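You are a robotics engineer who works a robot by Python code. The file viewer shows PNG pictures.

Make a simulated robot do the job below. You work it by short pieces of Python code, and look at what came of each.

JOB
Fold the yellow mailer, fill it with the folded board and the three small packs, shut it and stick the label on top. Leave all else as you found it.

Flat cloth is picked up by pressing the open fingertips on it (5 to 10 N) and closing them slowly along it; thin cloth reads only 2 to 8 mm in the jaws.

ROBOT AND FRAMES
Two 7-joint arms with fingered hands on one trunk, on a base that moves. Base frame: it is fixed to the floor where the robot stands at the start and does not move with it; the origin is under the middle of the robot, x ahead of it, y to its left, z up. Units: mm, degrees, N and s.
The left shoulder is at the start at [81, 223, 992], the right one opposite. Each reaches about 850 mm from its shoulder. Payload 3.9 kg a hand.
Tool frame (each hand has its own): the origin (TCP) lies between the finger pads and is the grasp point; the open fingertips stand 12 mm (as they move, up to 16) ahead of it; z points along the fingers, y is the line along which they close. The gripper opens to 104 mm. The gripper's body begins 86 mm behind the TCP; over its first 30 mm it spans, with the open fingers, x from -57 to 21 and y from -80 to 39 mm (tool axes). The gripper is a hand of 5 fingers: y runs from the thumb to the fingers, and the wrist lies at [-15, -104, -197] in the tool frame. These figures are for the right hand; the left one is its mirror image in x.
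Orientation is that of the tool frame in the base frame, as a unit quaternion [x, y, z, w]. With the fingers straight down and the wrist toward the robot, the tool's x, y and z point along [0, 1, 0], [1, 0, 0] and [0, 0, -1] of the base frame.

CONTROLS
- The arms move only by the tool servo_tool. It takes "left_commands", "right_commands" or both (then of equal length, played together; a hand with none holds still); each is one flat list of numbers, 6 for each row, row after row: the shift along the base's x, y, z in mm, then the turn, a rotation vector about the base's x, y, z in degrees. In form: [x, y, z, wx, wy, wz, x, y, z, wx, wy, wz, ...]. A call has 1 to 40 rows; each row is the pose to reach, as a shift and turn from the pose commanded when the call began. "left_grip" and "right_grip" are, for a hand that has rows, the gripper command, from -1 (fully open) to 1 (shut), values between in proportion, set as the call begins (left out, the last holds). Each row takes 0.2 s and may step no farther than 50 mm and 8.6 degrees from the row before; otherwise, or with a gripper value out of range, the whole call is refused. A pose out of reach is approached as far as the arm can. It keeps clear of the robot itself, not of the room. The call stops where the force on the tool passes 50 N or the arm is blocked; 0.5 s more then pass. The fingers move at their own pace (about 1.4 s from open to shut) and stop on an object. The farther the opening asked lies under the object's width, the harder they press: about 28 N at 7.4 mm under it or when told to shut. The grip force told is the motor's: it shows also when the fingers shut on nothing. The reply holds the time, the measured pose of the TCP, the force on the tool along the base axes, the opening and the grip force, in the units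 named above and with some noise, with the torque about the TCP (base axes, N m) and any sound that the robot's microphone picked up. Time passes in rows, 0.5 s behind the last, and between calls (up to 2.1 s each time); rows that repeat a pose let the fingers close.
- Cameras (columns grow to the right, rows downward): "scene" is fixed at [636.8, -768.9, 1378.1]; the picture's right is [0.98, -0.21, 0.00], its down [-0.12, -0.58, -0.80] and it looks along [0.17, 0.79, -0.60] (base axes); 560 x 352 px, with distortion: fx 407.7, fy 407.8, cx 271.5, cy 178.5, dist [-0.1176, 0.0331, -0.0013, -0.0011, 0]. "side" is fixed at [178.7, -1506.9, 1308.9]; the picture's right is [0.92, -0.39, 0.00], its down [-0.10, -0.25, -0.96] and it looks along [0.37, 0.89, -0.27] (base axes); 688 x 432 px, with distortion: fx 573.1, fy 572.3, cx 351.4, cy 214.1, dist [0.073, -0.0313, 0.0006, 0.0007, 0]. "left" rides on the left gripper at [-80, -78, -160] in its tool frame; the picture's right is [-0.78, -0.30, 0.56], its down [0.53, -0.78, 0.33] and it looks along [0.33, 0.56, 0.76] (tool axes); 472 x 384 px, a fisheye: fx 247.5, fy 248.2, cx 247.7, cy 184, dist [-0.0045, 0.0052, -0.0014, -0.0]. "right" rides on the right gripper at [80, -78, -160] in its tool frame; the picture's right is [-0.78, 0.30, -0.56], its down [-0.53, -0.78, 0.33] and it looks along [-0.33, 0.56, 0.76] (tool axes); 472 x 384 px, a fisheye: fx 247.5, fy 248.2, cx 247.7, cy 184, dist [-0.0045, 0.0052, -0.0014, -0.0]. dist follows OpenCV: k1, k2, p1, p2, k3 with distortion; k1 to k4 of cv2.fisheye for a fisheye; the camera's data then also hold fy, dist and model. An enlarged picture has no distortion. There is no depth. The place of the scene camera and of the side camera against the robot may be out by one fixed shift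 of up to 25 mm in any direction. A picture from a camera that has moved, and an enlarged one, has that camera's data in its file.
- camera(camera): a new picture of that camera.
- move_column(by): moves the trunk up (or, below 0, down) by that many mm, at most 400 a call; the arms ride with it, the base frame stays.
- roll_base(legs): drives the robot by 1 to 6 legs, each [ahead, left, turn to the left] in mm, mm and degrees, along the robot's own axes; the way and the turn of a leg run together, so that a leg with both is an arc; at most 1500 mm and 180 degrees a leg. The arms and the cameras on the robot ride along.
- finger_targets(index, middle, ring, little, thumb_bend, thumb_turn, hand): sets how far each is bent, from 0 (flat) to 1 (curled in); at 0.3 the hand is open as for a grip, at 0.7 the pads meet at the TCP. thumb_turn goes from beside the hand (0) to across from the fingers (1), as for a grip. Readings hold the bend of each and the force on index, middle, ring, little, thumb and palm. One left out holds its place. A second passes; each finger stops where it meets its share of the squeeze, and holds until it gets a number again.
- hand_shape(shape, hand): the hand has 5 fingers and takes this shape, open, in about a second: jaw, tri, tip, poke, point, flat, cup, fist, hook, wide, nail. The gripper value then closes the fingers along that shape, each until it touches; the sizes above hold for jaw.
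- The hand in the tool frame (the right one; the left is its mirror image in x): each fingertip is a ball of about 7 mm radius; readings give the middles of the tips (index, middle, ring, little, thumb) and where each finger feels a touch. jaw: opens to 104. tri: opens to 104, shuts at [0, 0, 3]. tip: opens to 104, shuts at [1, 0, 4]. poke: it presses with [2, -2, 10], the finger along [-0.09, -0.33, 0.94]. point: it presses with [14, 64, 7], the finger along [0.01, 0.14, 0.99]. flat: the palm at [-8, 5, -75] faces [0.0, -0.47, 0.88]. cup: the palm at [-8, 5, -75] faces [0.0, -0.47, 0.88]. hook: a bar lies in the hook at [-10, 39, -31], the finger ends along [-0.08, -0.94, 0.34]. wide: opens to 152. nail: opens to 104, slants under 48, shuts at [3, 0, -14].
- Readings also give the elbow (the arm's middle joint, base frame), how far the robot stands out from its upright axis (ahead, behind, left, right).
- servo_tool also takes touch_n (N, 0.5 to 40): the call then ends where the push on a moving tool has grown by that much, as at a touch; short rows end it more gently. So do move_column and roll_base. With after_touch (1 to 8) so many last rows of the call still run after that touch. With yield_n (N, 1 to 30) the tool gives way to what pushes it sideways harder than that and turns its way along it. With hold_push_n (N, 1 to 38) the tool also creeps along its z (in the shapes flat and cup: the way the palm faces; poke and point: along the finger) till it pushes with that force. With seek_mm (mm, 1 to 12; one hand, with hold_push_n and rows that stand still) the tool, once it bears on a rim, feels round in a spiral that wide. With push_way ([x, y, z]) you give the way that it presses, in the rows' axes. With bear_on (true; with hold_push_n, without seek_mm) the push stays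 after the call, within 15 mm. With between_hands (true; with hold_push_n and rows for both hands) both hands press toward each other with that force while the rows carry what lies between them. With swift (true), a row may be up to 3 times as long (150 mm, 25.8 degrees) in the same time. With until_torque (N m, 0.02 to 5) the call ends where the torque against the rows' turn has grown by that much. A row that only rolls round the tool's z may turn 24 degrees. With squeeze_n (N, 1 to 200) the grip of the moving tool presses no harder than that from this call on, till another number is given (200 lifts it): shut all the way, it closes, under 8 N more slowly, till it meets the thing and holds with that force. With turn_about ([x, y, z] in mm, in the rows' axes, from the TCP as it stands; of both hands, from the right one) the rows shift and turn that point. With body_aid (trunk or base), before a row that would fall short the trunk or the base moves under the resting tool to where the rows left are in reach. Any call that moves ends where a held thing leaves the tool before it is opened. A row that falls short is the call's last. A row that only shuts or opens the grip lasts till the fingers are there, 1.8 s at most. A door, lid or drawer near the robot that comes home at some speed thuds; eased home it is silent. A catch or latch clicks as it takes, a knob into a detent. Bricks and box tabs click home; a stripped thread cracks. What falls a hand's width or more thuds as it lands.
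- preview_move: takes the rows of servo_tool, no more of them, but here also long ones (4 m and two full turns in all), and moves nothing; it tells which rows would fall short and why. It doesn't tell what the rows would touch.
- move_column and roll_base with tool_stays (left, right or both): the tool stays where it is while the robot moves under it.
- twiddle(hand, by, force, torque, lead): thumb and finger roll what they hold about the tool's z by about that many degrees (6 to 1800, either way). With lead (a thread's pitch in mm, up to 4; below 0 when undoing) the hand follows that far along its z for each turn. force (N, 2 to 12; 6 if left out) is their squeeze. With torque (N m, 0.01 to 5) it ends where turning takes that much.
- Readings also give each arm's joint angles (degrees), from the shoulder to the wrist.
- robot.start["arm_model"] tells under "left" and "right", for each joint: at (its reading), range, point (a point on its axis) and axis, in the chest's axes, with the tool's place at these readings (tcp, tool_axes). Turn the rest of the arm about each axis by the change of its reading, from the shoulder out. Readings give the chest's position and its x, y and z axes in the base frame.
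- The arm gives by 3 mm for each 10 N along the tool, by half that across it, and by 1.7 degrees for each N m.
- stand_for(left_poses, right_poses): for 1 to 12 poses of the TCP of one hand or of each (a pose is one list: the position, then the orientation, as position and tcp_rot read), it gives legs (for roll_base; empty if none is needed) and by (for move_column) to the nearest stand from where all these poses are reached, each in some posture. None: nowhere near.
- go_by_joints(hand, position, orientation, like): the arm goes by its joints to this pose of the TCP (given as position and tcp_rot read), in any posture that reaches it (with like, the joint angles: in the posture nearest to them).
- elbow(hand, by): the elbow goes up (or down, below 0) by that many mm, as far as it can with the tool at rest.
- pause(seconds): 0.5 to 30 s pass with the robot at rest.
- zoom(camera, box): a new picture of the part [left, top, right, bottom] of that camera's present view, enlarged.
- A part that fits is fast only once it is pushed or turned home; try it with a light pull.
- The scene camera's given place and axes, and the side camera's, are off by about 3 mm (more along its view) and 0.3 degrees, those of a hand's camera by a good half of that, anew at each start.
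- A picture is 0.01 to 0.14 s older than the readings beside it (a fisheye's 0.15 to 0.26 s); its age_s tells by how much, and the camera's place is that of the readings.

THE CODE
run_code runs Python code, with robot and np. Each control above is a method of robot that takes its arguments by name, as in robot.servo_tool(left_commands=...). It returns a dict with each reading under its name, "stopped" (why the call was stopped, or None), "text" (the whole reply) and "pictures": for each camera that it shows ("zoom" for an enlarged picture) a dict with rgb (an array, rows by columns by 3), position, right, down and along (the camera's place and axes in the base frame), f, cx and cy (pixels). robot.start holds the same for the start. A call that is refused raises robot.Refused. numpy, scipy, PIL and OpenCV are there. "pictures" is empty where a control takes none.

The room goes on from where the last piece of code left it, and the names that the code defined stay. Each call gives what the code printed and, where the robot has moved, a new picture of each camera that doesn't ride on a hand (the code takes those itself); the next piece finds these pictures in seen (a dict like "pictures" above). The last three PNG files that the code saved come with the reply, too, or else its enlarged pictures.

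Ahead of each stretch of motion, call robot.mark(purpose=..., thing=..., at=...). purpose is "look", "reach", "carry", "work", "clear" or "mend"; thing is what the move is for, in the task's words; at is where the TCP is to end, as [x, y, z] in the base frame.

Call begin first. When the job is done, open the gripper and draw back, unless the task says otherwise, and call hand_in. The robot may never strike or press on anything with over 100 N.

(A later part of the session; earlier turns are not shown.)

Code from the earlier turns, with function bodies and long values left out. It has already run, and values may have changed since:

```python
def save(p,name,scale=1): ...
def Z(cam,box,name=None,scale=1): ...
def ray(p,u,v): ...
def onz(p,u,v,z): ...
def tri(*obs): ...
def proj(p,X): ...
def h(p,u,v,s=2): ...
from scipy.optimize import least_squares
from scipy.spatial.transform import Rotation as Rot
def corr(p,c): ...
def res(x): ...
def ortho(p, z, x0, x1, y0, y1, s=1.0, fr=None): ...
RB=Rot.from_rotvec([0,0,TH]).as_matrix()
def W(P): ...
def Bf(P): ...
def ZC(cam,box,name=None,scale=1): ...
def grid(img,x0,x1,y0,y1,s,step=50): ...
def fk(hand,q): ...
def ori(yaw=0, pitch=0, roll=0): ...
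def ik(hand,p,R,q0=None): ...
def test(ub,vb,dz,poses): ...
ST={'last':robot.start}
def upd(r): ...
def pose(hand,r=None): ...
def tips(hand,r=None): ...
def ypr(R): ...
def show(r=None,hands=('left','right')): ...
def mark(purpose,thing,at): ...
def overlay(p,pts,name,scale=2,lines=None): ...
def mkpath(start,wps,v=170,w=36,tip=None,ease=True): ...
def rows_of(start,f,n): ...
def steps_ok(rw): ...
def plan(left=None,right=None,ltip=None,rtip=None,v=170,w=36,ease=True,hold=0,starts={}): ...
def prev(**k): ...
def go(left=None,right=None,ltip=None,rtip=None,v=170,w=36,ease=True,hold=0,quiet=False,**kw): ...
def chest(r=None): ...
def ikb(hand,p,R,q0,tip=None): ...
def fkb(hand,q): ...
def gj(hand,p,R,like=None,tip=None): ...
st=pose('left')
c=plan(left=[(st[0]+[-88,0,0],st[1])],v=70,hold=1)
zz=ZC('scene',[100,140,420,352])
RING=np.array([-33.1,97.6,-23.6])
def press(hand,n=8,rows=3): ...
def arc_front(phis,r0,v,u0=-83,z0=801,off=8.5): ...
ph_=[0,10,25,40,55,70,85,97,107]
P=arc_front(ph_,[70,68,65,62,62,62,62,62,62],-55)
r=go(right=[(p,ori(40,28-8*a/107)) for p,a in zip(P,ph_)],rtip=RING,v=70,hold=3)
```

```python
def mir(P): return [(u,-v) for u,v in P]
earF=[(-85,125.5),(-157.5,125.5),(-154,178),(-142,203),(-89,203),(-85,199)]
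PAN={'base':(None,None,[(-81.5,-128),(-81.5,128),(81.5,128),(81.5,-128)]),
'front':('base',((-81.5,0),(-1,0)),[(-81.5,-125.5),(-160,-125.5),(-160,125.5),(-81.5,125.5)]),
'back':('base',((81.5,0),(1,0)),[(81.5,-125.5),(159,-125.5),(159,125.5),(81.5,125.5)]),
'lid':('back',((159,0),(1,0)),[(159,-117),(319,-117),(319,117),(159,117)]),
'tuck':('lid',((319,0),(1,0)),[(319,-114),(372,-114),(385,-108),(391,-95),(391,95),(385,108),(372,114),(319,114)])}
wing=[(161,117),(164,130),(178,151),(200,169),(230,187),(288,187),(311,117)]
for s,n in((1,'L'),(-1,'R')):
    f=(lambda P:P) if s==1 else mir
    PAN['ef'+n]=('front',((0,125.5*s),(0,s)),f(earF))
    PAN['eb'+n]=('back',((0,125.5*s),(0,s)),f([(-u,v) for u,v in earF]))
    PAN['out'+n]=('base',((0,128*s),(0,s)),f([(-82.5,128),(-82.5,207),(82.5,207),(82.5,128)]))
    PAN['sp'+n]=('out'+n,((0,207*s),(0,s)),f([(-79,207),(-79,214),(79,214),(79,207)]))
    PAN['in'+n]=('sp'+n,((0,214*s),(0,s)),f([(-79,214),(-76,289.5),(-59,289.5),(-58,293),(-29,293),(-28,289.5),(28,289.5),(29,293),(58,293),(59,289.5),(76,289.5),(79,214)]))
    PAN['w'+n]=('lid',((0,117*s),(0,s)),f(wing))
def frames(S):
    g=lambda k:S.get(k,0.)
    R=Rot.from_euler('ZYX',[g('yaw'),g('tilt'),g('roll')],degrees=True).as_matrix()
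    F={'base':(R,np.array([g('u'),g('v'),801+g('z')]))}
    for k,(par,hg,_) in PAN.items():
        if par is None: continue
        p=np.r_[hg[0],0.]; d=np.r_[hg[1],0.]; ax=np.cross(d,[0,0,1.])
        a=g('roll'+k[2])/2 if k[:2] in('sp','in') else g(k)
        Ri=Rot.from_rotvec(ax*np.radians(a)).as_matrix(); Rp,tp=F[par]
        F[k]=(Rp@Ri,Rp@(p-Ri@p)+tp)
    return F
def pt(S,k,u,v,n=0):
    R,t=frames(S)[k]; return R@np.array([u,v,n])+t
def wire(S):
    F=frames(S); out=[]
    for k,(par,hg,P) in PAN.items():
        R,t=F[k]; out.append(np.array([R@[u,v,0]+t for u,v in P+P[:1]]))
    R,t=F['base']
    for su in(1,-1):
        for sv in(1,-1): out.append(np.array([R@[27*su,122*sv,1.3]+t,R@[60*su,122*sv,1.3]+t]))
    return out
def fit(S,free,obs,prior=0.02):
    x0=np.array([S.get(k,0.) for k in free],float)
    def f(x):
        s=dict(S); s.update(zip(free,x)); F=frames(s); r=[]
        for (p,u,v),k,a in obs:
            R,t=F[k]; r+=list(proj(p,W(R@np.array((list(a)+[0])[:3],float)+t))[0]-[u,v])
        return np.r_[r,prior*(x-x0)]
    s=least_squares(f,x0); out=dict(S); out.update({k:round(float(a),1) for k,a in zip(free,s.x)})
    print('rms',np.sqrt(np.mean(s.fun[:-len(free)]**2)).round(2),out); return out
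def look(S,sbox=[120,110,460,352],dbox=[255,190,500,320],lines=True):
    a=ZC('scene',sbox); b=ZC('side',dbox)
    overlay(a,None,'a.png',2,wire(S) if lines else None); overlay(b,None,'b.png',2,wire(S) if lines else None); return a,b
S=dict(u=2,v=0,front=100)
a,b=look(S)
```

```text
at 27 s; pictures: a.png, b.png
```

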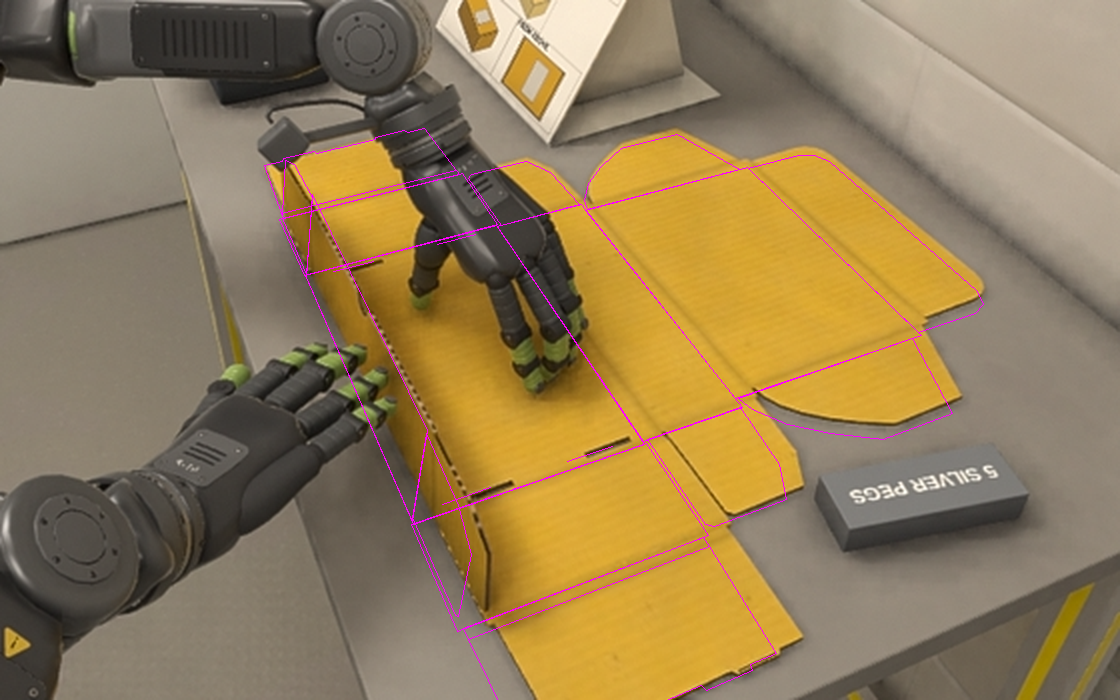

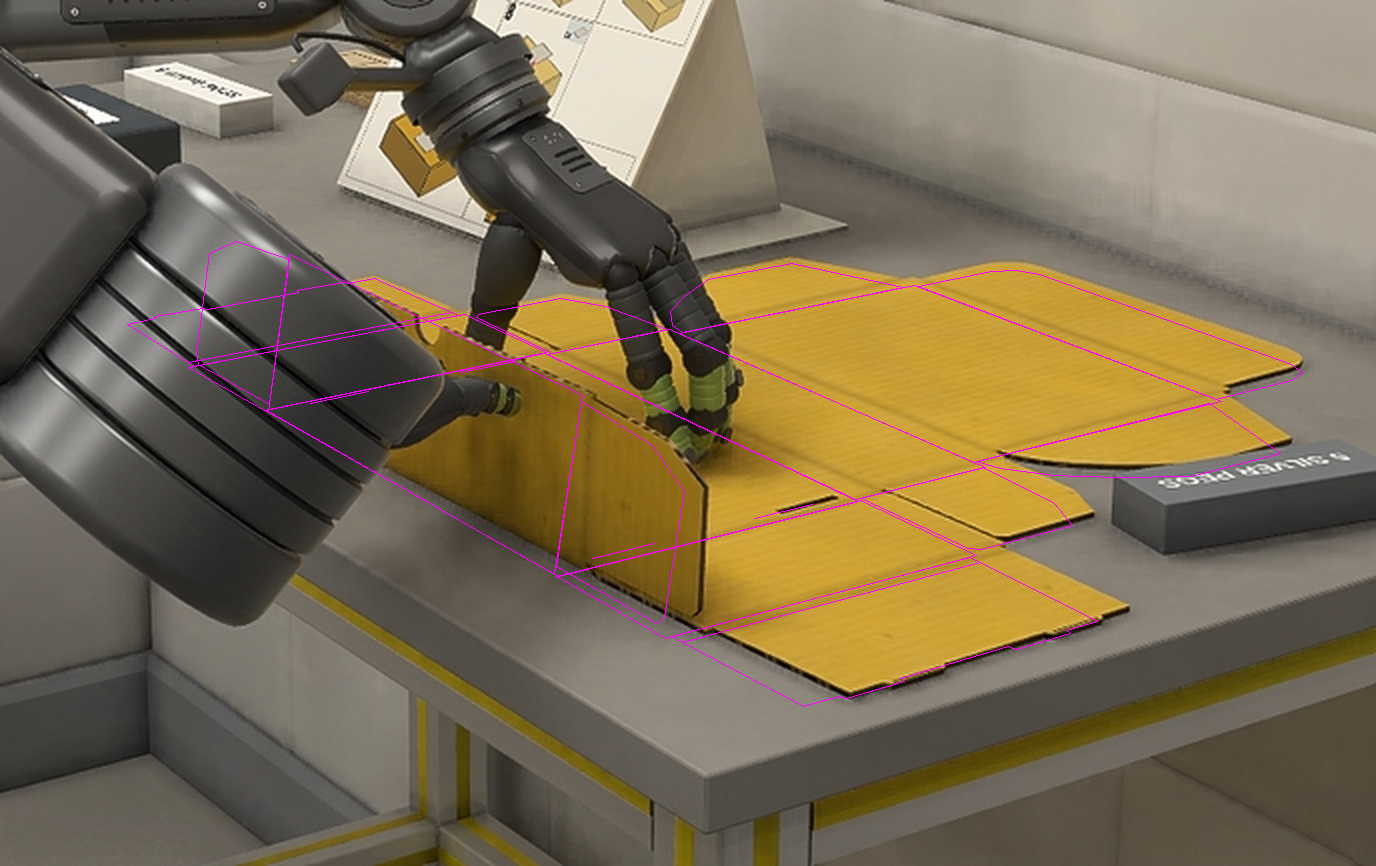

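```python
ob=[(h(a,802,637),'inR',(76,-289.5,1.3)),(h(b,1129,607),'inR',(76,-289.5,1.3)),(h(b,850,690),'inR',(-76,-289.5,1.3)),
(h(a,606,447),'base',(43.5,-122,1.3)),(h(b,806,504),'base',(43.5,-122,1.3)),(h(a,491,489),'base',(-43.5,-122,1.3)),(h(a,366,266),'base',(-43.5,122,1.3)),
(h(a,961,396),'wR',(288,-187,1.3)),(h(b,1291,438),'wR',(288,-187,1.3)),(h(a,678,129),'wL',(288,187,1.3)),(h(b,793,258),'wL',(288,187,1.3)),
(h(a,802,485),'ebR',(142,-203,1.3)),(h(a,490,552),'efR',(-142,-203)),(h(b,705,484),'efR',(-142,-203)),(h(b,594,394),'front',(-160,-125.5)),(h(a,289,163),'efL',(-142,203)),(h(b,700,612),'efR',(-87,-202))]
S=fit(S,['u','v','yaw','tilt','z','back','front'],ob)
a,b=look(S)
```

```text
rms 0.93 {'u': 13.7, 'v': 0.5, 'front': 92.1, 'yaw': 1.7, 'tilt': 0.4, 'z': -0.4, 'back': 0.6}
at 27 s; pictures: a.png, b.png
```

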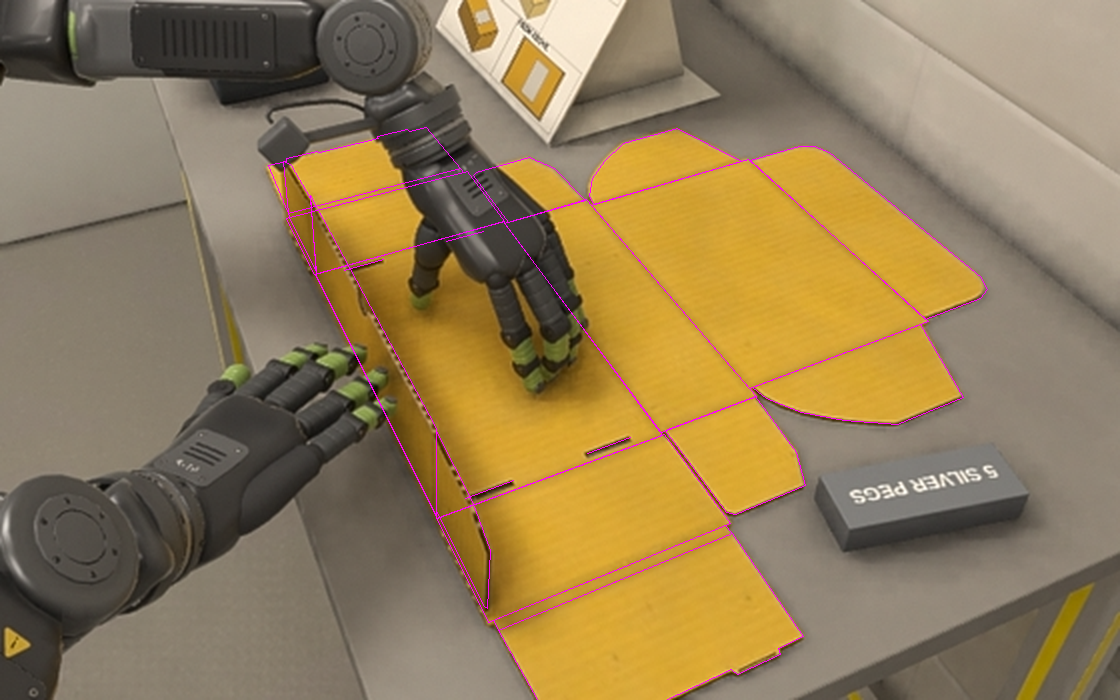

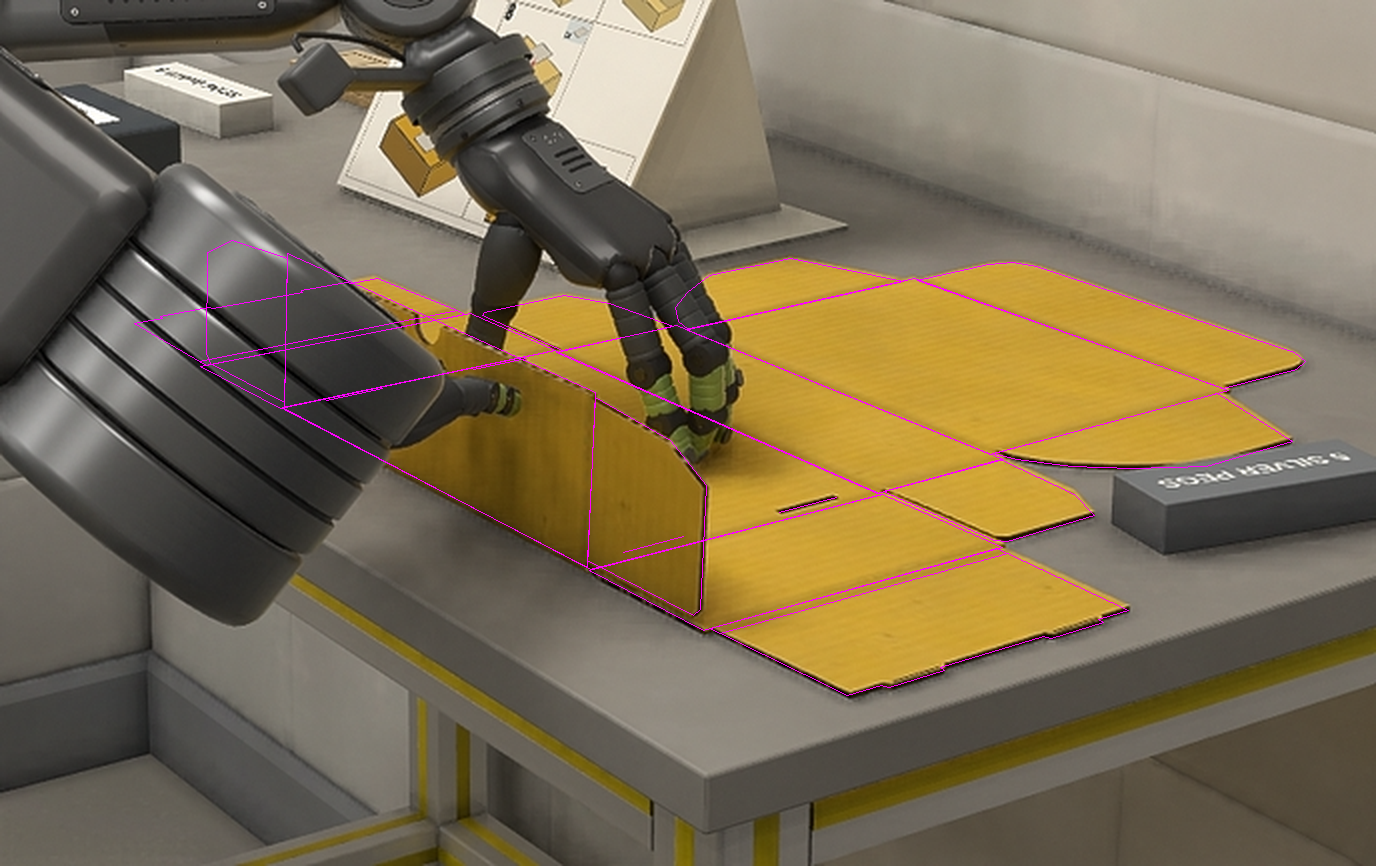

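```python
def on(S,k,u,v,n=-8.5,**ch):
    s=dict(S); s.update(ch); return pt(s,k,u,v,n)
mark('work','front wall of the yellow mailer: crease it',on(S,'front',-145,-55,front=120)-ori(40,18)@RING)
press('left',20,4)
r=go(right=[(on(S,'front',-145,-55,front=a_),ori(40,19)) for a_ in(102,112,122)],rtip=RING,v=50,hold=2)
print([l for l in r['text'].split('\n') if 'touch' in l or 'mean' in l]); show(r,['left'])
a1=ZC('scene',[120,110,460,352]); S1=dict(S,front=120); overlay(a1,None,'c.png',2,wire(S1))
mark('clear','front wall of the yellow mailer',[-215,-130,815])
r=go(right=[(on(S,'front',-145,-60,front=90),ori(40,19)),((-135,-100,865),ori(40,19))],rtip=RING,v=110)
a,b=look(dict(S,front=90))
```

```text
t 28.1 stopped: None | ["left joints allow a turn about the tool's z of: [20.0, -110.0]"]
left [ 14.8  -0.4 812.9] ypr [-65.5   1.1   0.5] F [-1.7  4.1 18.6] w 98.0 ff [0.0, 18.7, 0.0, 0.0, 0.4, 0.0] q [53, 4, -44, 50, 60, -61, -42] elb [-288.  242. 1017.]
   tips [[33.5, -55.6, 811.7], [48.9, -47.1, 809.8], [65.1, -43.2, 814.5], [77.4, -34.5, 832.7], [-10.0, 52.9, 809.8]]
t 30.3 stopped: None | ["right joints allow a turn about the tool's z of: [130.0, -300.0]"]
right [-123.   -84.7  807.1] ypr [40.2 19.4 -0.2] F [-3.4 -0.7  0.8] w 0.0 ff [0.1, 0.0, 2.9, 0.1, 0.1, 0.1] q [46, 49, -81, 108, 12, -27, 50] elb [-392. -449. 1046.]
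   tips [[-68.4, -22.1, 861.5], [-44.3, -33.3, 860.2], [-38.4, -53.9, 861.7], [-42.2, -88.0, 866.4], [-120.6, -29.1, 870.0]]
['left_mean force: [-1.7, 3.71, 18.35]', 'left_touch: [-, [7.2, 64.0, 11.2], -, -, [0.4, -60.7, 7.7]]', 'right_mean force: [-2.53, -0.91, 1.09]', 'right_touch: [-, -, [-36.1, 103.0, -21.6], -, -]']
t 30.3 stopped: None | ["right joints allow a turn about the tool's z of: [130.0, -300.0]"]
left [ 15.2  -1.6 811.2] ypr [-65.5   1.4   0.5] F [-0.1  3.6 19.3] w 98.6 ff [0.0, 17.1, 0.0, 0.0, 1.8, 0.0] q [53, 4, -44, 50, 60, -61, -43] elb [-288.  241. 1019.]
   tips [[33.9, -56.8, 810.2], [50.4, -52.2, 810.2], [65.5, -44.3, 813.1], [77.7, -35.6, 831.3], [-10.4, 52.9, 808.4]]
t 33.0 stopped: None | ["right joints allow a turn about the tool's z of: [130.0, -290.0]"]
right [-220.6 -128.6  808.4] ypr [39.7 18.9  0.4] F [-0.3  0.1 -0.2] w 0.0 ff [0.0, 0.0, 0.1, 0.0, 0.0, 0.0] q [31, 62, -76, 124, -3, -28, 59] elb [-467. -494. 1065.]
   tips [[-164.8, -66.7, 862.3], [-140.7, -78.1, 860.6], [-134.3, -99.2, 862.5], [-139.1, -132.8, 866.6], [-216.9, -73.3, 871.5]]
at 34 s; pictures: scene, side, c.png, a.png, b.png
```

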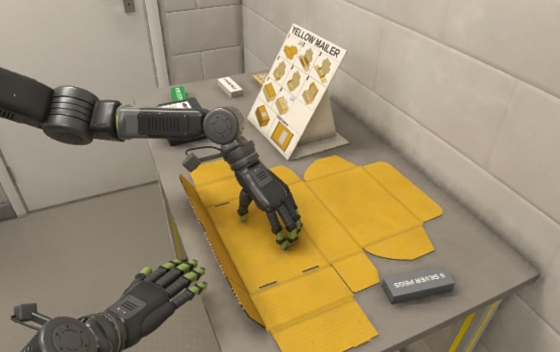

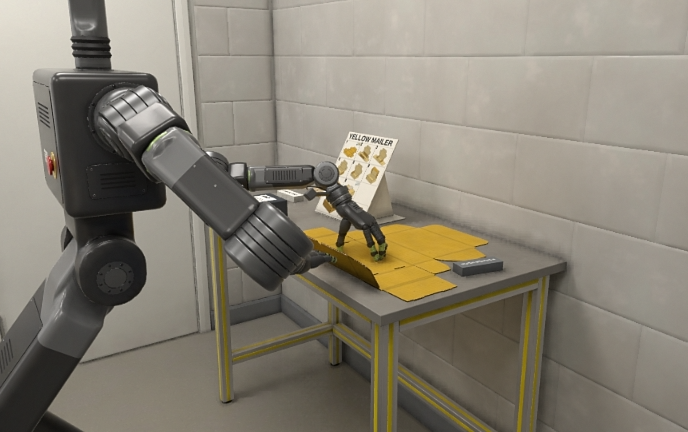

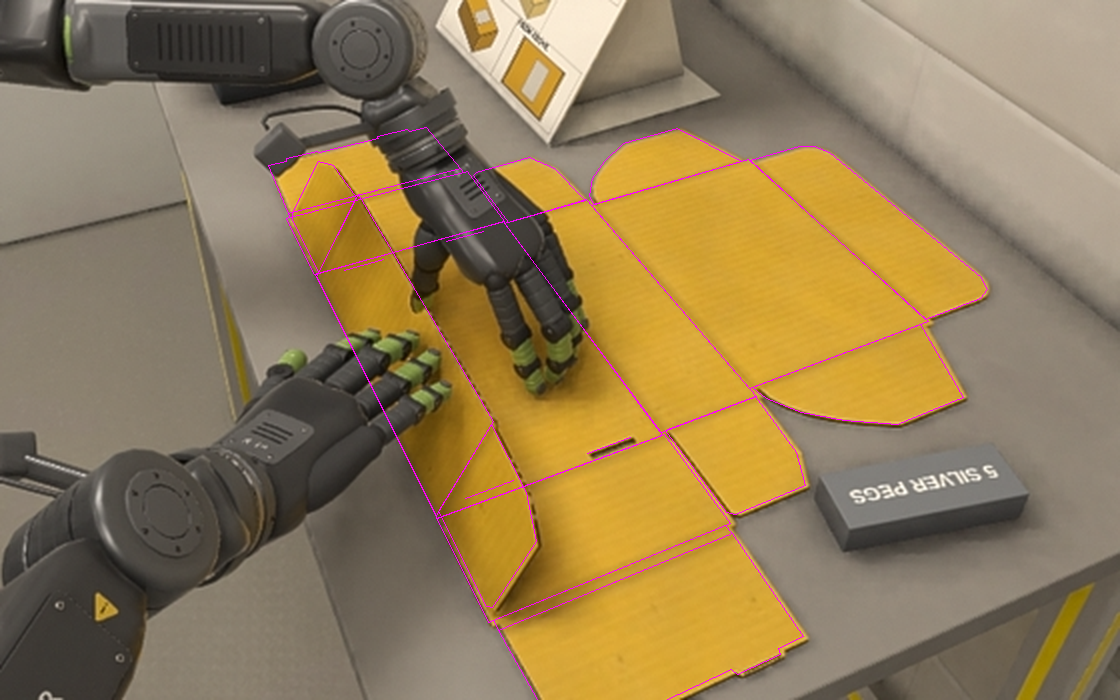

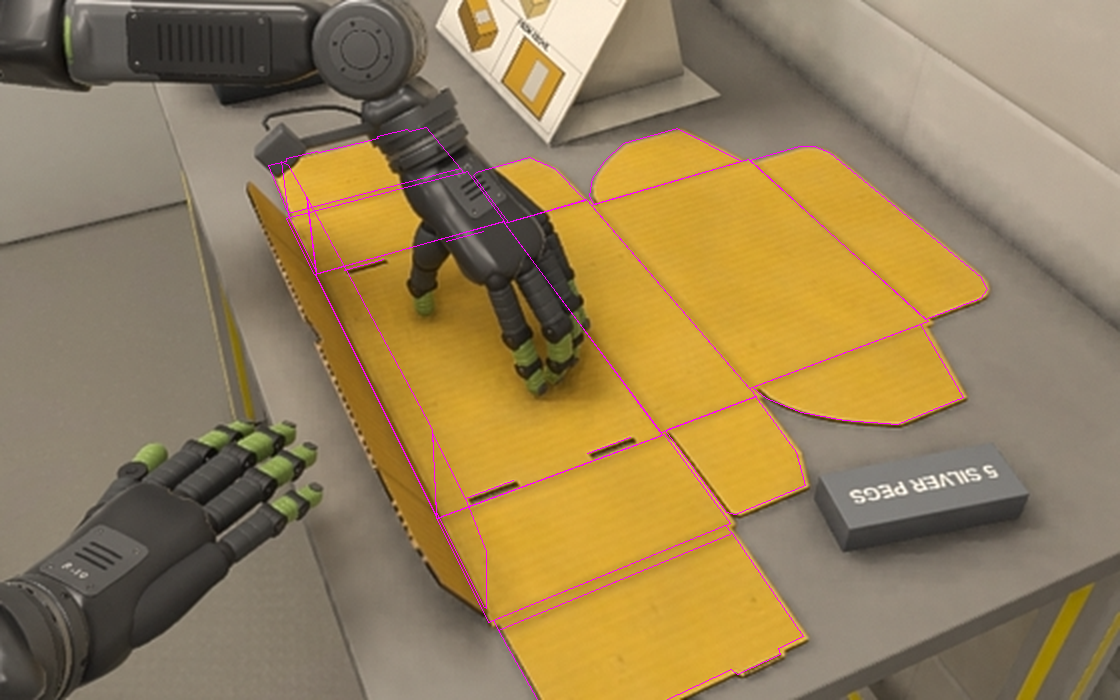

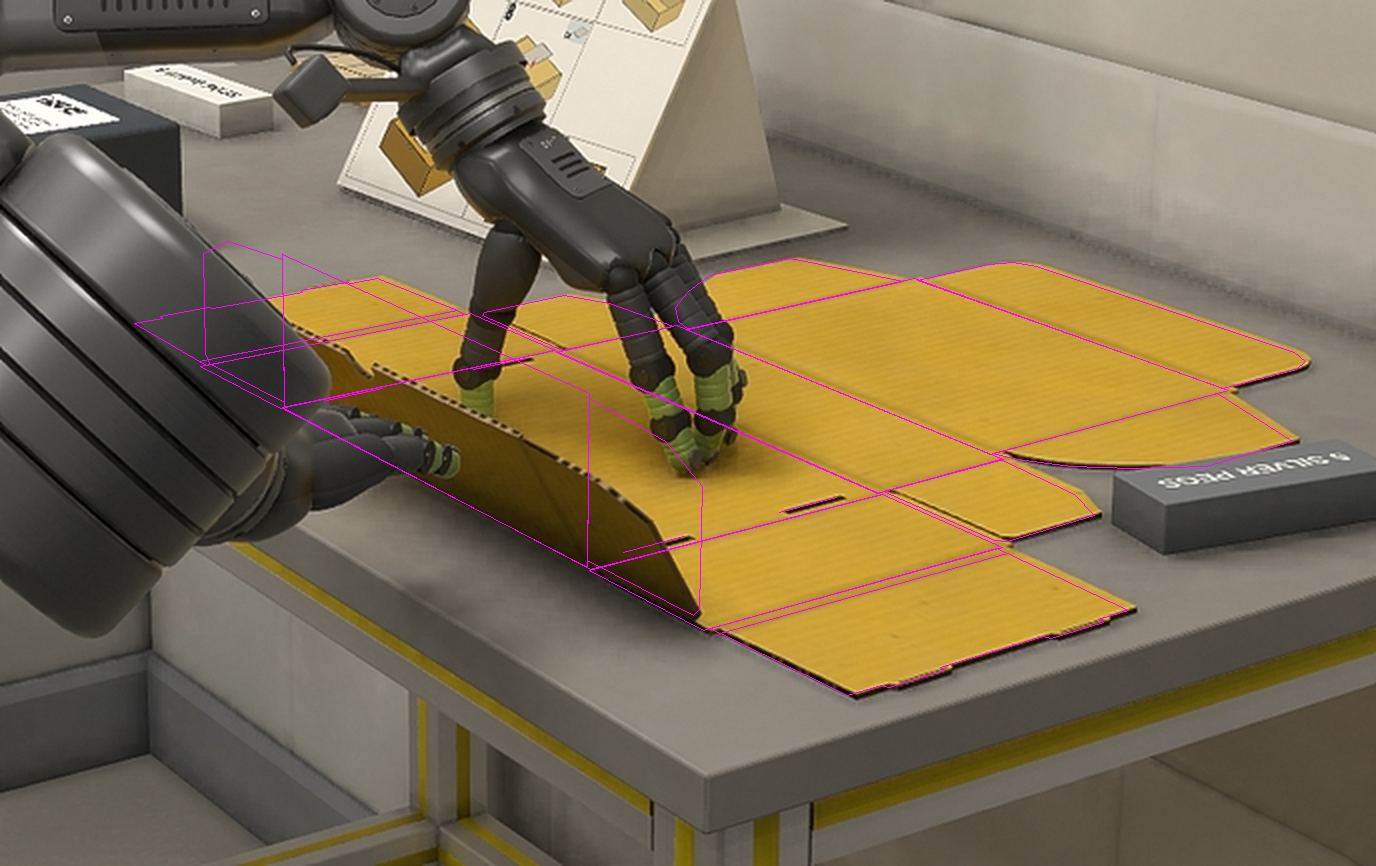

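```python
ob=[(h(a,808,638),'inR',(76,-289.5,1.3)),(h(b,1137,607),'inR',(76,-289.5,1.3)),(h(b,857,692),'inR',(-76,-289.5,1.3)),
(h(a,612,447),'base',(43.5,-122,1.3)),(h(b,814,504),'base',(43.5,-122,1.3)),(h(a,494,491),'base',(-43.5,-122,1.3)),(h(a,367,266),'base',(-43.5,122,1.3)),
(h(a,966,397),'wR',(288,-187,1.3)),(h(b,1299,438),'wR',(288,-187,1.3)),(h(a,684,128),'wL',(288,187,1.3)),
(h(a,440,585),'efR',(-142,-203)),(h(b,651,522),'efR',(-142,-203)),(h(b,522,433),'front',(-160,-125.5)),(h(a,250,184),'efL',(-142,203))]
S=fit(dict(S,tilt=0,back=0,z=0),['u','v','yaw','z','front'],ob)
```

```text
rms 0.67 {'u': 15.1, 'v': -2.5, 'front': 60.8, 'yaw': 1.7, 'tilt': 0, 'z': 0.3, 'back': 0}
at 34 s; pictures: none, as the robot has not moved
```

```python
LMID=np.array([10.9,59.3,4.2])
p,R=pose('left'); tp=p+R@LMID
prev(left=[(tp,ori(-80))],ltip=LMID)
angs=[62,80,100,120,137,152]
Rw=[(on(S,'front',-143,-60,front=a_),ori(36,19-17*max(0,a_-90)/62)) for a_ in angs]
prev(right=Rw,rtip=RING)
for (p_,R_),a_ in zip(Rw,angs):
    s=dict(S,front=a_); Rf,tf=frames(s)['front']
    tc=p_-R_@RING
    print(a_,[(Rf.T@(tc+R_@t-tf)).round().tolist() for t in np.array(ST['last']['right_fingertips'])])
```

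```text
3 rows: every row is in reach
left fingertips at the last pose, as now bent (base frame): [[781.0, -238.0, 795.0], [797.0, -233.0, 794.0], [813.0, -228.0, 798.0], [827.0, -221.0, 817.0], [746.0, -130.0, 802.0]]
7 rows: every row is in reach
right fingertips at the last pose, as now bent (base frame): [[706.0, -232.0, 837.0], [730.0, -240.0, 832.0], [740.0, -260.0, 837.0], [741.0, -292.0, 848.0], [658.0, -242.0, 859.0]]
62 [[-156.0, -24.0, -33.0], [-144.0, -37.0, -13.0], [-143.0, -59.0, -8.0], [-151.0, -92.0, -13.0], [-188.0, -25.0, -75.0]]
80 [[-148.0, -24.0, -35.0], [-142.0, -37.0, -13.0], [-143.0, -59.0, -9.0], [-149.0, -92.0, -16.0], [-165.0, -25.0, -86.0]]
100 [[-138.0, -24.0, -35.0], [-140.0, -37.0, -13.0], [-143.0, -59.0, -9.0], [-147.0, -92.0, -17.0], [-140.0, -25.0, -89.0]]
120 [[-129.0, -24.0, -32.0], [-138.0, -38.0, -11.0], [-143.0, -59.0, -9.0], [-146.0, -91.0, -19.0], [-117.0, -24.0, -84.0]]
137 [[-123.0, -24.0, -27.0], [-137.0, -38.0, -9.0], [-143.0, -59.0, -9.0], [-145.0, -91.0, -20.0], [-99.0, -24.0, -75.0]]
152 [[-119.0, -24.0, -22.0], [-136.0, -38.0, -7.0], [-143.0, -59.0, -9.0], [-143.0, -91.0, -22.0], [-86.0, -23.0, -64.0]]
at 36 s; pictures: scene, side
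```

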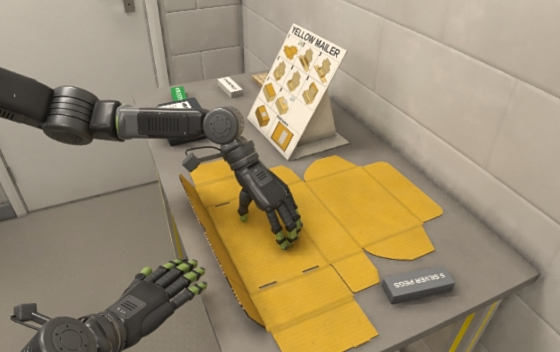

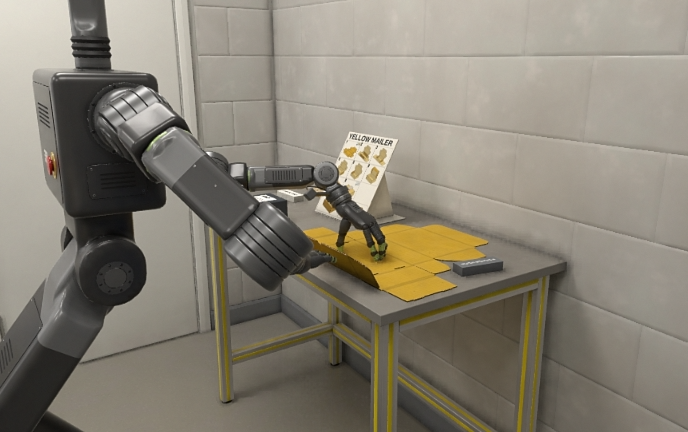

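```python
def msg(r): print([l for l in r['text'].split('\n') if 'touch' in l or 'mean' in l or 'sound' in l or 'click' in l or 'heard' in l])
mark('work','front wall of the yellow mailer: crease it',Rw[-1][0]-Rw[-1][1]@RING)
p,R=pose('left'); tp=p+R@LMID
go(left=[(tp,Rot.from_euler('z',-15,degrees=True).as_matrix()@R)],ltip=LMID,w=25,hold_push_n=18,bear_on=True)
r=go(right=Rw,rtip=RING,v=85,hold=3); msg(r)
a1=ZC('scene',[120,110,460,352]); overlay(a1,None,'c.png',2,wire(dict(S,front=152)))
mark('clear','front wall of the yellow mailer',[-200,-160,850])
r=go(right=[(on(S,'front',-143,-65,front=120),ori(38,6)),(on(S,'front',-146,-80,front=85),ori(42,10)),((-115,-130,885),ori(48,12))],rtip=RING,v=120)
a,b=look(dict(S,front=80))
```

```text
t 37.4 stopped: None | ["left joints allow a turn about the tool's z of: [0.0, -130.0]"]
left [ 31.6   3.1 812.9] ypr [-80.    1.3   0.5] F [ 1.1 -0.1 19. ] w 93.8 ff [0.1, 18.2, 0.0, 0.0, 1.5, 0.0] q [63, -3, -40, 25, 70, -66, -72] elb [-256.  200. 1066.]
   tips [[35.8, -55.1, 811.8], [52.7, -52.4, 810.6], [69.5, -50.9, 814.6], [83.6, -45.6, 832.8], [21.9, 57.9, 810.0]]
t 40.8 stopped: None | ["right joints allow a turn about the tool's z of: [150.0, -190.0]"]
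right [-114.1  -91.5  815.2] ypr [36.8  4.1 -0.5] F [-11.   -1.6   7.9] w 0.0 ff [0.0, 3.7, 8.9, 0.0, 0.0, 0.0] q [58, 44, -86, 106, 36, -44, 40] elb [-344. -425. 1073.]
   tips [[-46.7, -25.4, 846.0], [-24.3, -36.5, 842.8], [-17.5, -60.0, 846.9], [-22.9, -91.5, 857.0], [-96.2, -26.9, 865.8]]
['left_mean force: [3.11, 1.23, 16.88]', 'left_touch: [-, [9.6, 63.0, 12.1], -, -, [-1.3, -55.4, 8.2]]', 'right_mean force: [-10.42, -4.05, 7.52]', 'right_touch: [-, [-14.5, 112.2, -18.1], [-37.1, 104.6, -23.6], -, -]']
t 43.4 stopped: None | ["right joints allow a turn about the tool's z of: [140.0, 0.0]"]
right [-198.3 -177.   835.8] ypr [47.   9.7  0.4] F [ 0.7  0.4 -1.5] w 0.0 ff [0.0, 0.0, 0.0, 0.0, 0.0, 0.0] q [58, 69, -93, 121, 42, -24, 26] elb [-439. -513. 1132.]
   tips [[-145.6, -102.9, 875.7], [-121.0, -110.8, 872.3], [-110.5, -131.5, 877.0], [-111.0, -164.5, 883.6], [-195.1, -114.7, 891.9]]
at 44 s; pictures: scene, side, c.png, a.png, b.png
```

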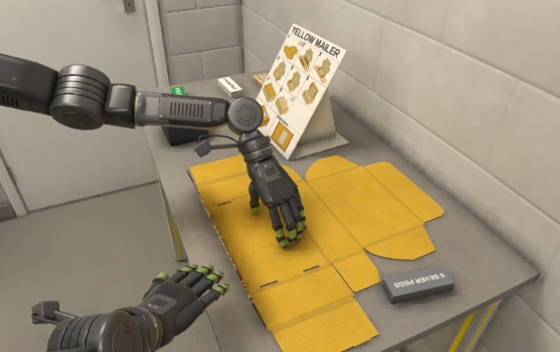

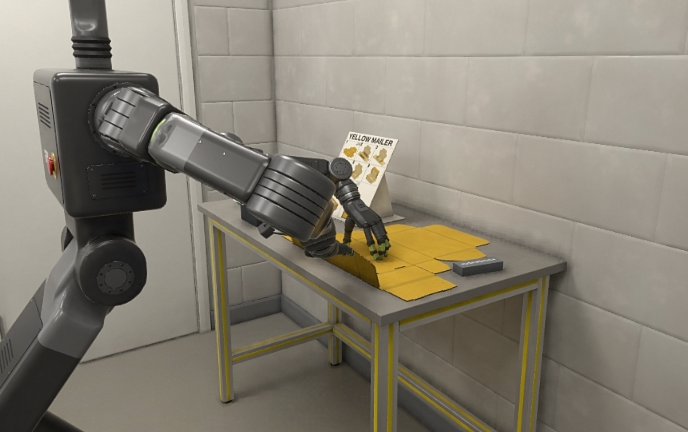

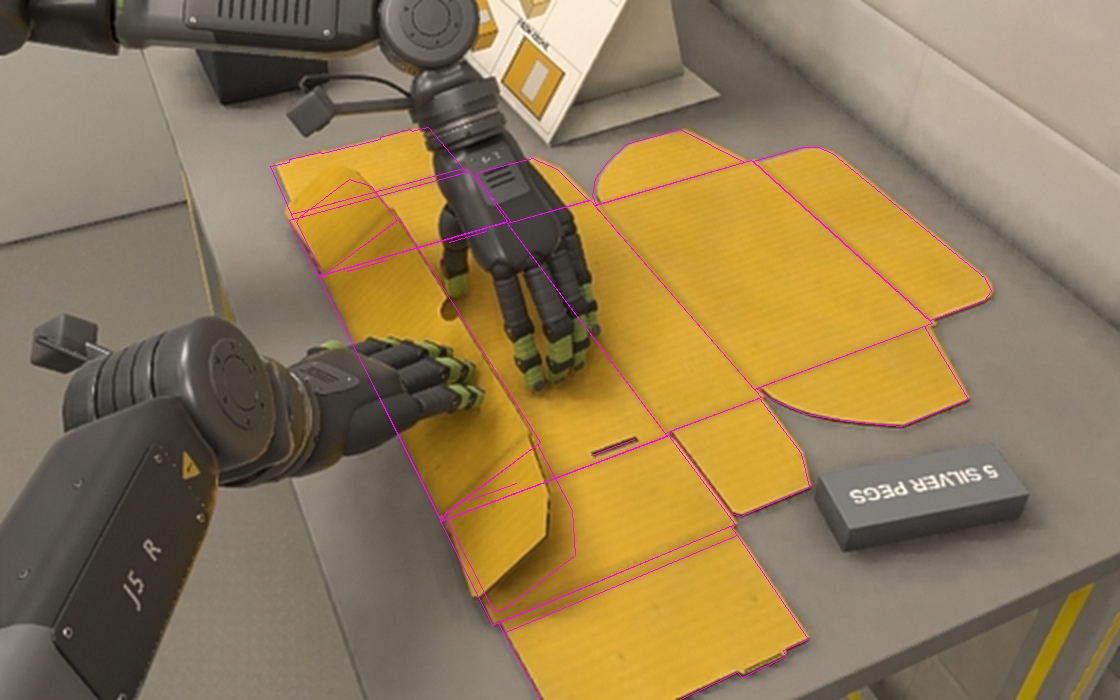

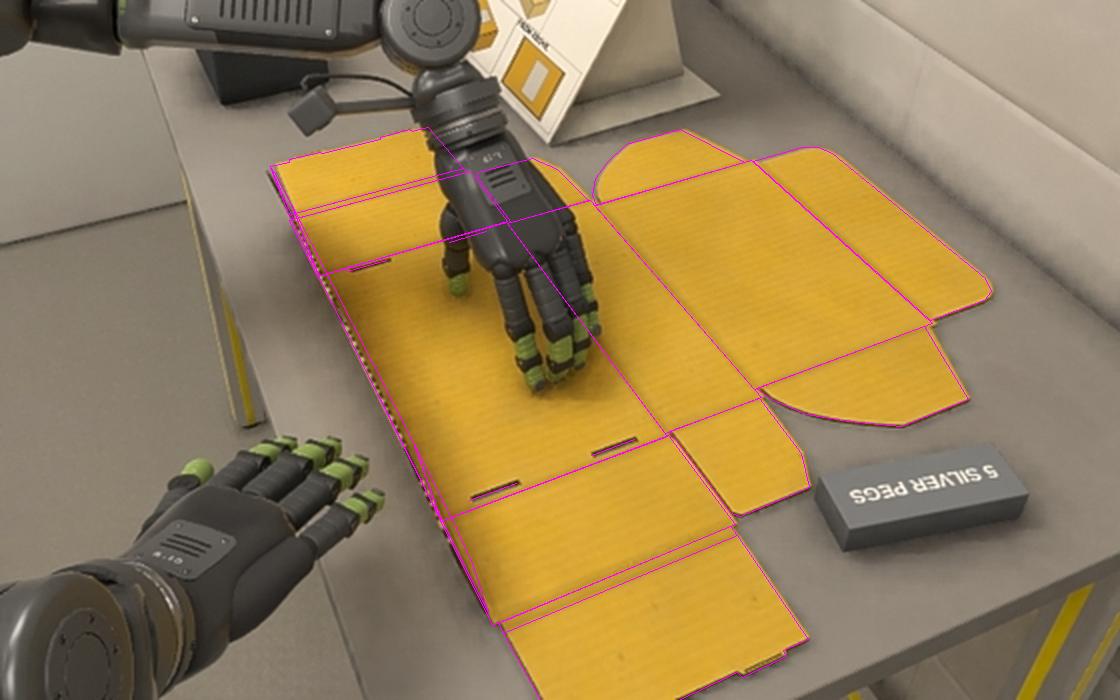

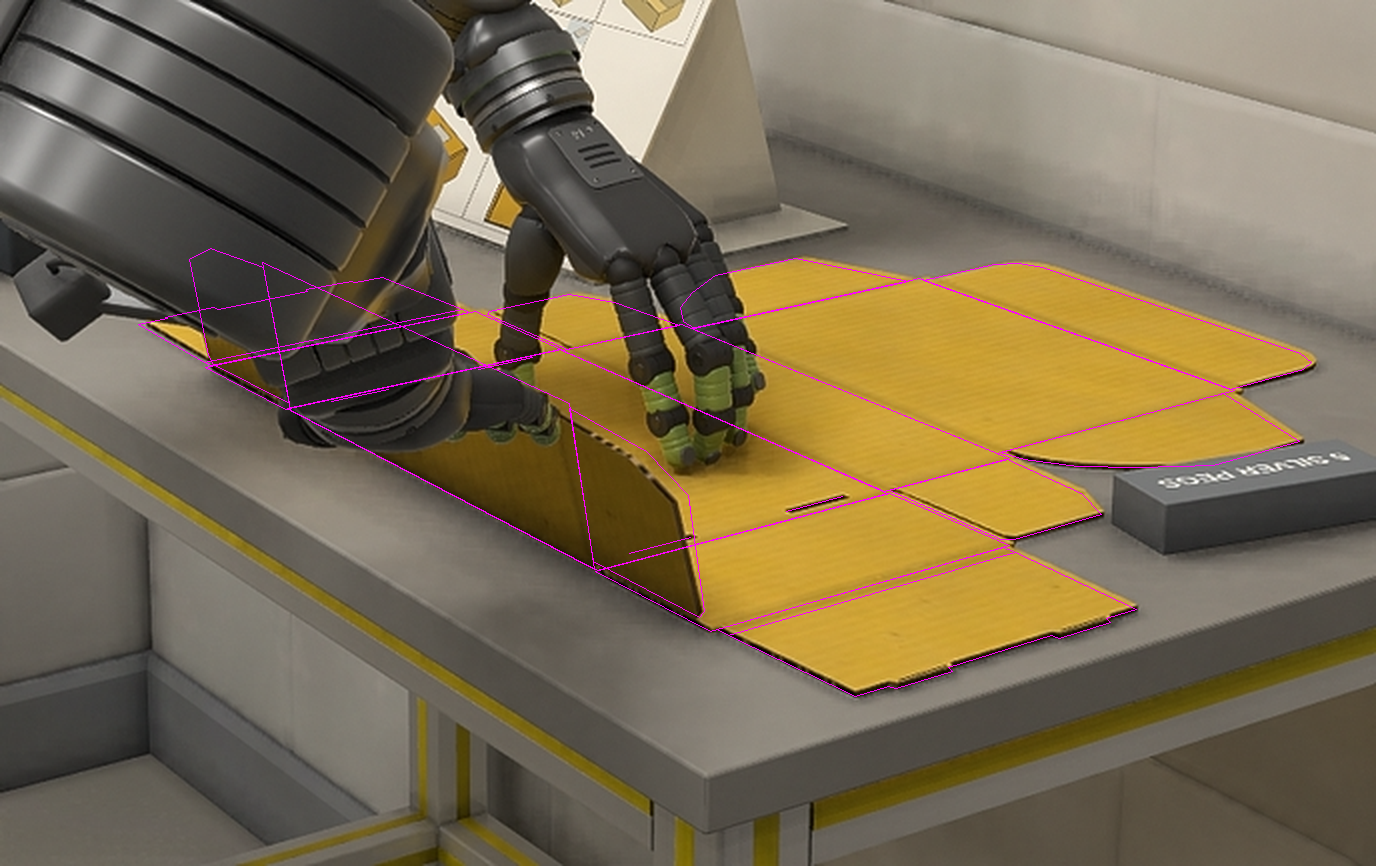

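```python
ob=[(h(a,809,639),'inR',(76,-289.5,1.3)),(h(b,1138,606),'inR',(76,-289.5,1.3)),(h(b,857,691),'inR',(-76,-289.5,1.3)),
(h(a,615,447),'base',(43.5,-122,1.3)),(h(b,817,503),'base',(43.5,-122,1.3)),(h(a,495,490),'base',(-43.5,-122,1.3)),(h(a,371,265),'base',(-43.5,122,1.3)),
(h(a,970,398),'wR',(288,-187,1.3)),(h(b,1303,438),'wR',(288,-187,1.3)),(h(a,688,128),'wL',(288,187,1.3))]
S=fit(S,['u','v','yaw','z','front','efR'],ob+[(h(b,676,499),'efR',(-142,-203)),(h(b,700,614),'efR',(-87,-202)),(h(b,645,467),'efR',(-154,-178)),(h(a,271,173),'efL',(-142,203))])
S1=fit(S,['front','efR'],[(h(a1,547,536),'efR',(-142,-203)),(h(a1,476,596),'efR',(-87,-202)),(h(a1,531,434),'front',(-160,-125.5)),(h(a1,452,308),'front',(-157,0))])
```

```text
rms 1.47 {'u': 17.8, 'v': -1.9, 'front': 76.2, 'yaw': 1.5, 'tilt': 0, 'z': -0.4, 'back': 0, 'efR': -1.4}
rms 0.69 {'u': 17.8, 'v': -1.9, 'front': 141.3, 'yaw': 1.5, 'tilt': 0, 'z': -0.4, 'back': 0, 'efR': -15.8}
at 44 s; pictures: none, as the robot has not moved
```

```python
JM=np.array([-11,59,4.])
def ikseq(hand,seq,q0,tip=None,du=0,dv=0,dz=0):
    q=np.array(q0,float)
    for p,R in seq:
        q,e,mg,el=ikb(hand,np.array(p)-[du,dv,dz],R,q,tip); print('  ',np.round(p),q.round(),'err %.1f mg %d'%(e,mg),(el+[du,dv,dz]).round())
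def lidpose(th,r,v,uc,yaw,pitch,off=9):
    a=np.radians(th); return (np.array([uc+r*np.cos(a)+off*np.sin(a),v,801+r*np.sin(a)-off*np.cos(a)]),ori(yaw,pitch,180-th))
seq=[((-110,-200,920),ori(50,10)),((-20,-230,930),ori(70,50,60)),((60,-250,880),ori(75,85,130)),((90,-240,830),ori(75,100,180)),((120,-110,813),ori(75,100,180))]+[lidpose(t,125,-105,0,y_,p_) for t,y_,p_ in((20,78,95),(45,82,90),(70,86,88),(95,90,80),(120,90,50),(140,90,20))]
for du in(0,70):
    print(du); ikseq('right',seq,ST['last']['right_joint angles'],JM,du)
    ikseq('left',[((-77,20,854),ori(0,14)),((-150,20,1000),ori(0,14)),((-178,20,854),ori(0,14))],[40,14,-40,80,50,-64,20],None,du)
```

```text
0
   [-110 -200  920] [ 46.  74. -61. 115.  87. -36. -19.] err 0.0 mg 28 [-477. -525. 1140.]
   [ -20 -230  930] [ 34.  30.  -4.  47. 116. -90. -37.] err 0.0 mg 25 [-385. -377.  981.]
   [  60 -250  880] [ 30.  29.  -4.  65.  92. -62.  52.] err 0.0 mg 51 [-403. -371.  965.]
   [  90 -240  830] [ 71.  18. -33.   7.  82. -77.  82.] err 15.9 mg 5 [-257. -307. 1116.]
   [ 120 -110  813] [ 70.   6. -38.   7.  83. -66.  90.] err 22.4 mg 5 [-246. -240. 1108.]
   [ 121. -105.  835.] [ 58.  15. -36.  34.  86. -60.  83.] err 0.0 mg 32 [-281. -291. 1048.]
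   [  95. -105.  883.] [ 41.  23. -26.  64.  86. -51.  69.] err 0.0 mg 46 [-350. -335.  985.]
   [  51. -105.  915.] [ 26.  22. -15.  78.  93. -48.  38.] err 0.0 mg 45 [-411. -335.  940.]
   [  -2. -105.  926.] [ 22.  20.  -7.  71. 114. -63.  -5.] err 0.0 mg 43 [-430. -324.  927.]
   [ -55. -105.  914.] [ 43.  22. -23.  39. 120. -96. -43.] err 0.0 mg 18 [-339. -332.  993.]
   [ -90. -105.  888.] [  59.   26.  -56.   38.  120. -100.  -63.] err 0.0 mg 15 [-296. -343. 1059.]
   [-77  20 854] [ 40.  17. -65. 102.  -4. -82.  66.] err 0.0 mg 32 [-347.  308.  966.]
   [-150   20 1000] [  56.   16.  -66.  125.   11. -112.   71.] err 0.0 mg 3 [-289.  306. 1031.]
   [-178   20  854] [ 36.  20. -74. 119. -10. -95.  74.] err 0.0 mg 19 [-370.  328.  954.]
70
   [-110 -200  920] [ 30.  85. -53. 128.  82. -28. -13.] err 0.0 mg 16 [-457. -539. 1174.]
   [ -20 -230  930] [ 17.  33.   2.  69. 120. -86. -31.] err 0.0 mg 29 [-395. -395.  951.]
   [  60 -250  880] [ 14.  33.   1.  83.  94. -60.  58.] err 0.0 mg 55 [-406. -393.  946.]
   [  90 -240  830] [ 54.  35. -41.  48.  94. -77. 100.] err 0.0 mg 37 [-259. -392. 1053.]
   [ 120 -110  813] [ 57.  22. -49.  45.  91. -68. 108.] err 0.0 mg 43 [-224. -325. 1048.]
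   [ 121. -105.  835.] [ 45.  28. -40.  67.  84. -56. 101.] err 0.0 mg 51 [-273. -359. 1007.]
   [  95. -105.  883.] [ 30.  33. -30.  85.  85. -45.  80.] err 0.0 mg 56 [-336. -386.  973.]
   [  51. -105.  915.] [ 16.  34. -21.  95.  99. -37.  44.] err 0.0 mg 49 [-400. -392.  947.]
   [  -2. -105.  926.] [  9.  26.  -8.  88. 118. -57.  -3.] err 0.0 mg 45 [-429. -356.  918.]
   [ -55. -105.  914.] [ 26.  30. -19.  66. 123. -89. -35.] err 0.0 mg 25 [-349. -371.  955.]
   [ -90. -105.  888.] [ 47.  39. -53.  68. 123. -90. -53.] err 0.0 mg 24 [-289. -410. 1035.]
   [-77  20 854] [ 27.  15. -60. 114. -15. -89.  61.] err 0.0 mg 26 [-336.  301.  924.]
   [-150   20 1000] [  14.  -13.  -45.  136.  -37. -110.   20.] err 0.0 mg 5 [-400.  146.  903.]
   [-178   20  854] [  2.   8. -55. 128. -35. -89.  47.] err 0.0 mg 16 [-470.  264.  882.]
at 44 s; pictures: none, as the robot has not moved
```

```python
import re,ast
def cmdpose(hand):
    t=robot.preview_move(**{hand+'_commands':[0]*6})['text']
    m=re.search(hand+r' fingertips at the last pose[^\[]*(\[\[.*?\]\])',t)
    T=Bf(np.array(ast.literal_eval(m.group(1)))); p,R=pose(hand); d=(T-tips(hand)).mean(0)
    return (p+d if np.linalg.norm(d)>1.5 else p),R
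def go(left=None,right=None,ltip=None,rtip=None,v=170,w=36,ease=True,hold=0,quiet=False,rel=False,**kw):
    starts={} if rel else {hd:cmdpose(hd) for hd,x_ in(('left',left),('right',right)) if x_ is not None}
    c=plan(left,right,ltip,rtip,v,w,ease,hold,starts)
    t=robot.preview_move(**c)['text']
    if 'fall short' in t and not kw.pop('force',False):
        print('NOT MOVED:',t); raise RuntimeError('out of reach')
    kw.pop('force',None)
    r=upd(robot.servo_tool(**c,**kw))
    if not quiet: show(r,[h_ for h_,x_ in(('left',left),('right',right)) if x_ is not None])
    return r
def show(r=None,hands=('left','right')):
    r=r or ST['last']
    ex=[l for l in r['text'].split('\n') if not l.startswith(('left_','right_','time','trunk','robot x','stands','chest','left joints','right joints','stopped'))]
    print('t',r['time'],'stopped:',r['stopped'],ex if ex else '')
    for hd in hands:
        p,R=pose(hd,r)
        F=r.get(hd+'_mean force',r[hd+'_ft_force'])
        print(' ',hd,p,'ypr',ypr(R),'F',np.array(F)@RB,'w',r[hd+'_width'],'ff',r[hd+'_finger forces'],'q',np.round(r[hd+'_joint angles']).astype(int).tolist())
        print('     tips',tips(hd,r).round().astype(int).tolist())
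def drive(du=0,dv=0,**kw):
    hd=ST['last']['robot x, y, heading'][2]; d=Rot.from_euler('z',10.85-hd,degrees=True).apply([du,dv,0])
    r=upd(robot.roll_base(legs=[[float(d[0]),float(d[1]),0.]],**kw)); show(r); print('robot at',Bf(r['robot x, y, heading'][:2]+[0])[:2],r['robot x, y, heading'][2]); return r
print(cmdpose('left')[0],pose('left')[0])
mark('reach','lid of the yellow mailer',[60,-240,900])
upd(robot.hand_shape(shape='jaw',hand='right'))
mark('reach','front wall of the yellow mailer',[-77,20,854])
go(left=[((25,3,850),ori(-75)),((-40,12,915),ori(-45,5)),((-150,20,915),ori(1.5,14))],
   right=[((-120,-215,950),ori(58,25,20)),((-70,-245,960),ori(70,55,65)),((0,-255,900),ori(75,85,130))],rtip=JM,left_grip=-0.1,right_grip=-1,v=200,w=40)
drive(60)
```

```text
[ 25.9   9.5 799.8] [ 32.3   5.2 814.4]
t 53.1 stopped: None 
  left [-151.    21.5  917.2] ypr [ 1.1 11.1 -0.9] F [-0.3  0.3  0. ] w 56.3 ff [0.1, 0.0, 0.0, 0.0, 0.0, 0.0] q [32, 12, -56, 121, -8, -102, 56]
     tips [[-116, 16, 920], [-115, 33, 920], [-116, 49, 924], [-116, 65, 937], [-186, 21, 908]]
  right [ -36.  -252.2  947.8] ypr [-105.6  -95.3   50. ] F [-0.6 -0.2  0.3] w 103.2 ff [0.1, 0.0, 0.0, 0.0, 0.1, 0.0] q [30, 59, -42, 84, 134, -34, 46]
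     tips [[13, -257, 916], [4, -253, 901], [-8, -254, 888], [-23, -270, 877], [-81, -243, 985]]
t 54.6 stopped: None 
  left [-89.6  20.  915.5] ypr [ 1.1 11.3 -0.9] F [-0.2 -0.9  0.2] w 56.3 ff [0.0, 0.1, 0.0, 0.1, 0.0, 0.0] q [32, 12, -56, 121, -8, -101, 56]
     tips [[-54, 14, 918], [-54, 32, 918], [-55, 47, 922], [-55, 63, 936], [-125, 20, 906]]
  right [  25.2 -251.2  947. ] ypr [-105.3  -95.3   50. ] F [-0.4  0.8  1. ] w 103.2 ff [0.0, 0.0, 0.0, 0.1, 0.0, 0.0] q [30, 59, -42, 84, 134, -34, 46]
     tips [[74, -256, 915], [65, -252, 900], [53, -253, 888], [38, -269, 876], [-20, -243, 985]]
robot at [-507.9   10. ] 10.3
at 55 s; pictures: scene, side
```

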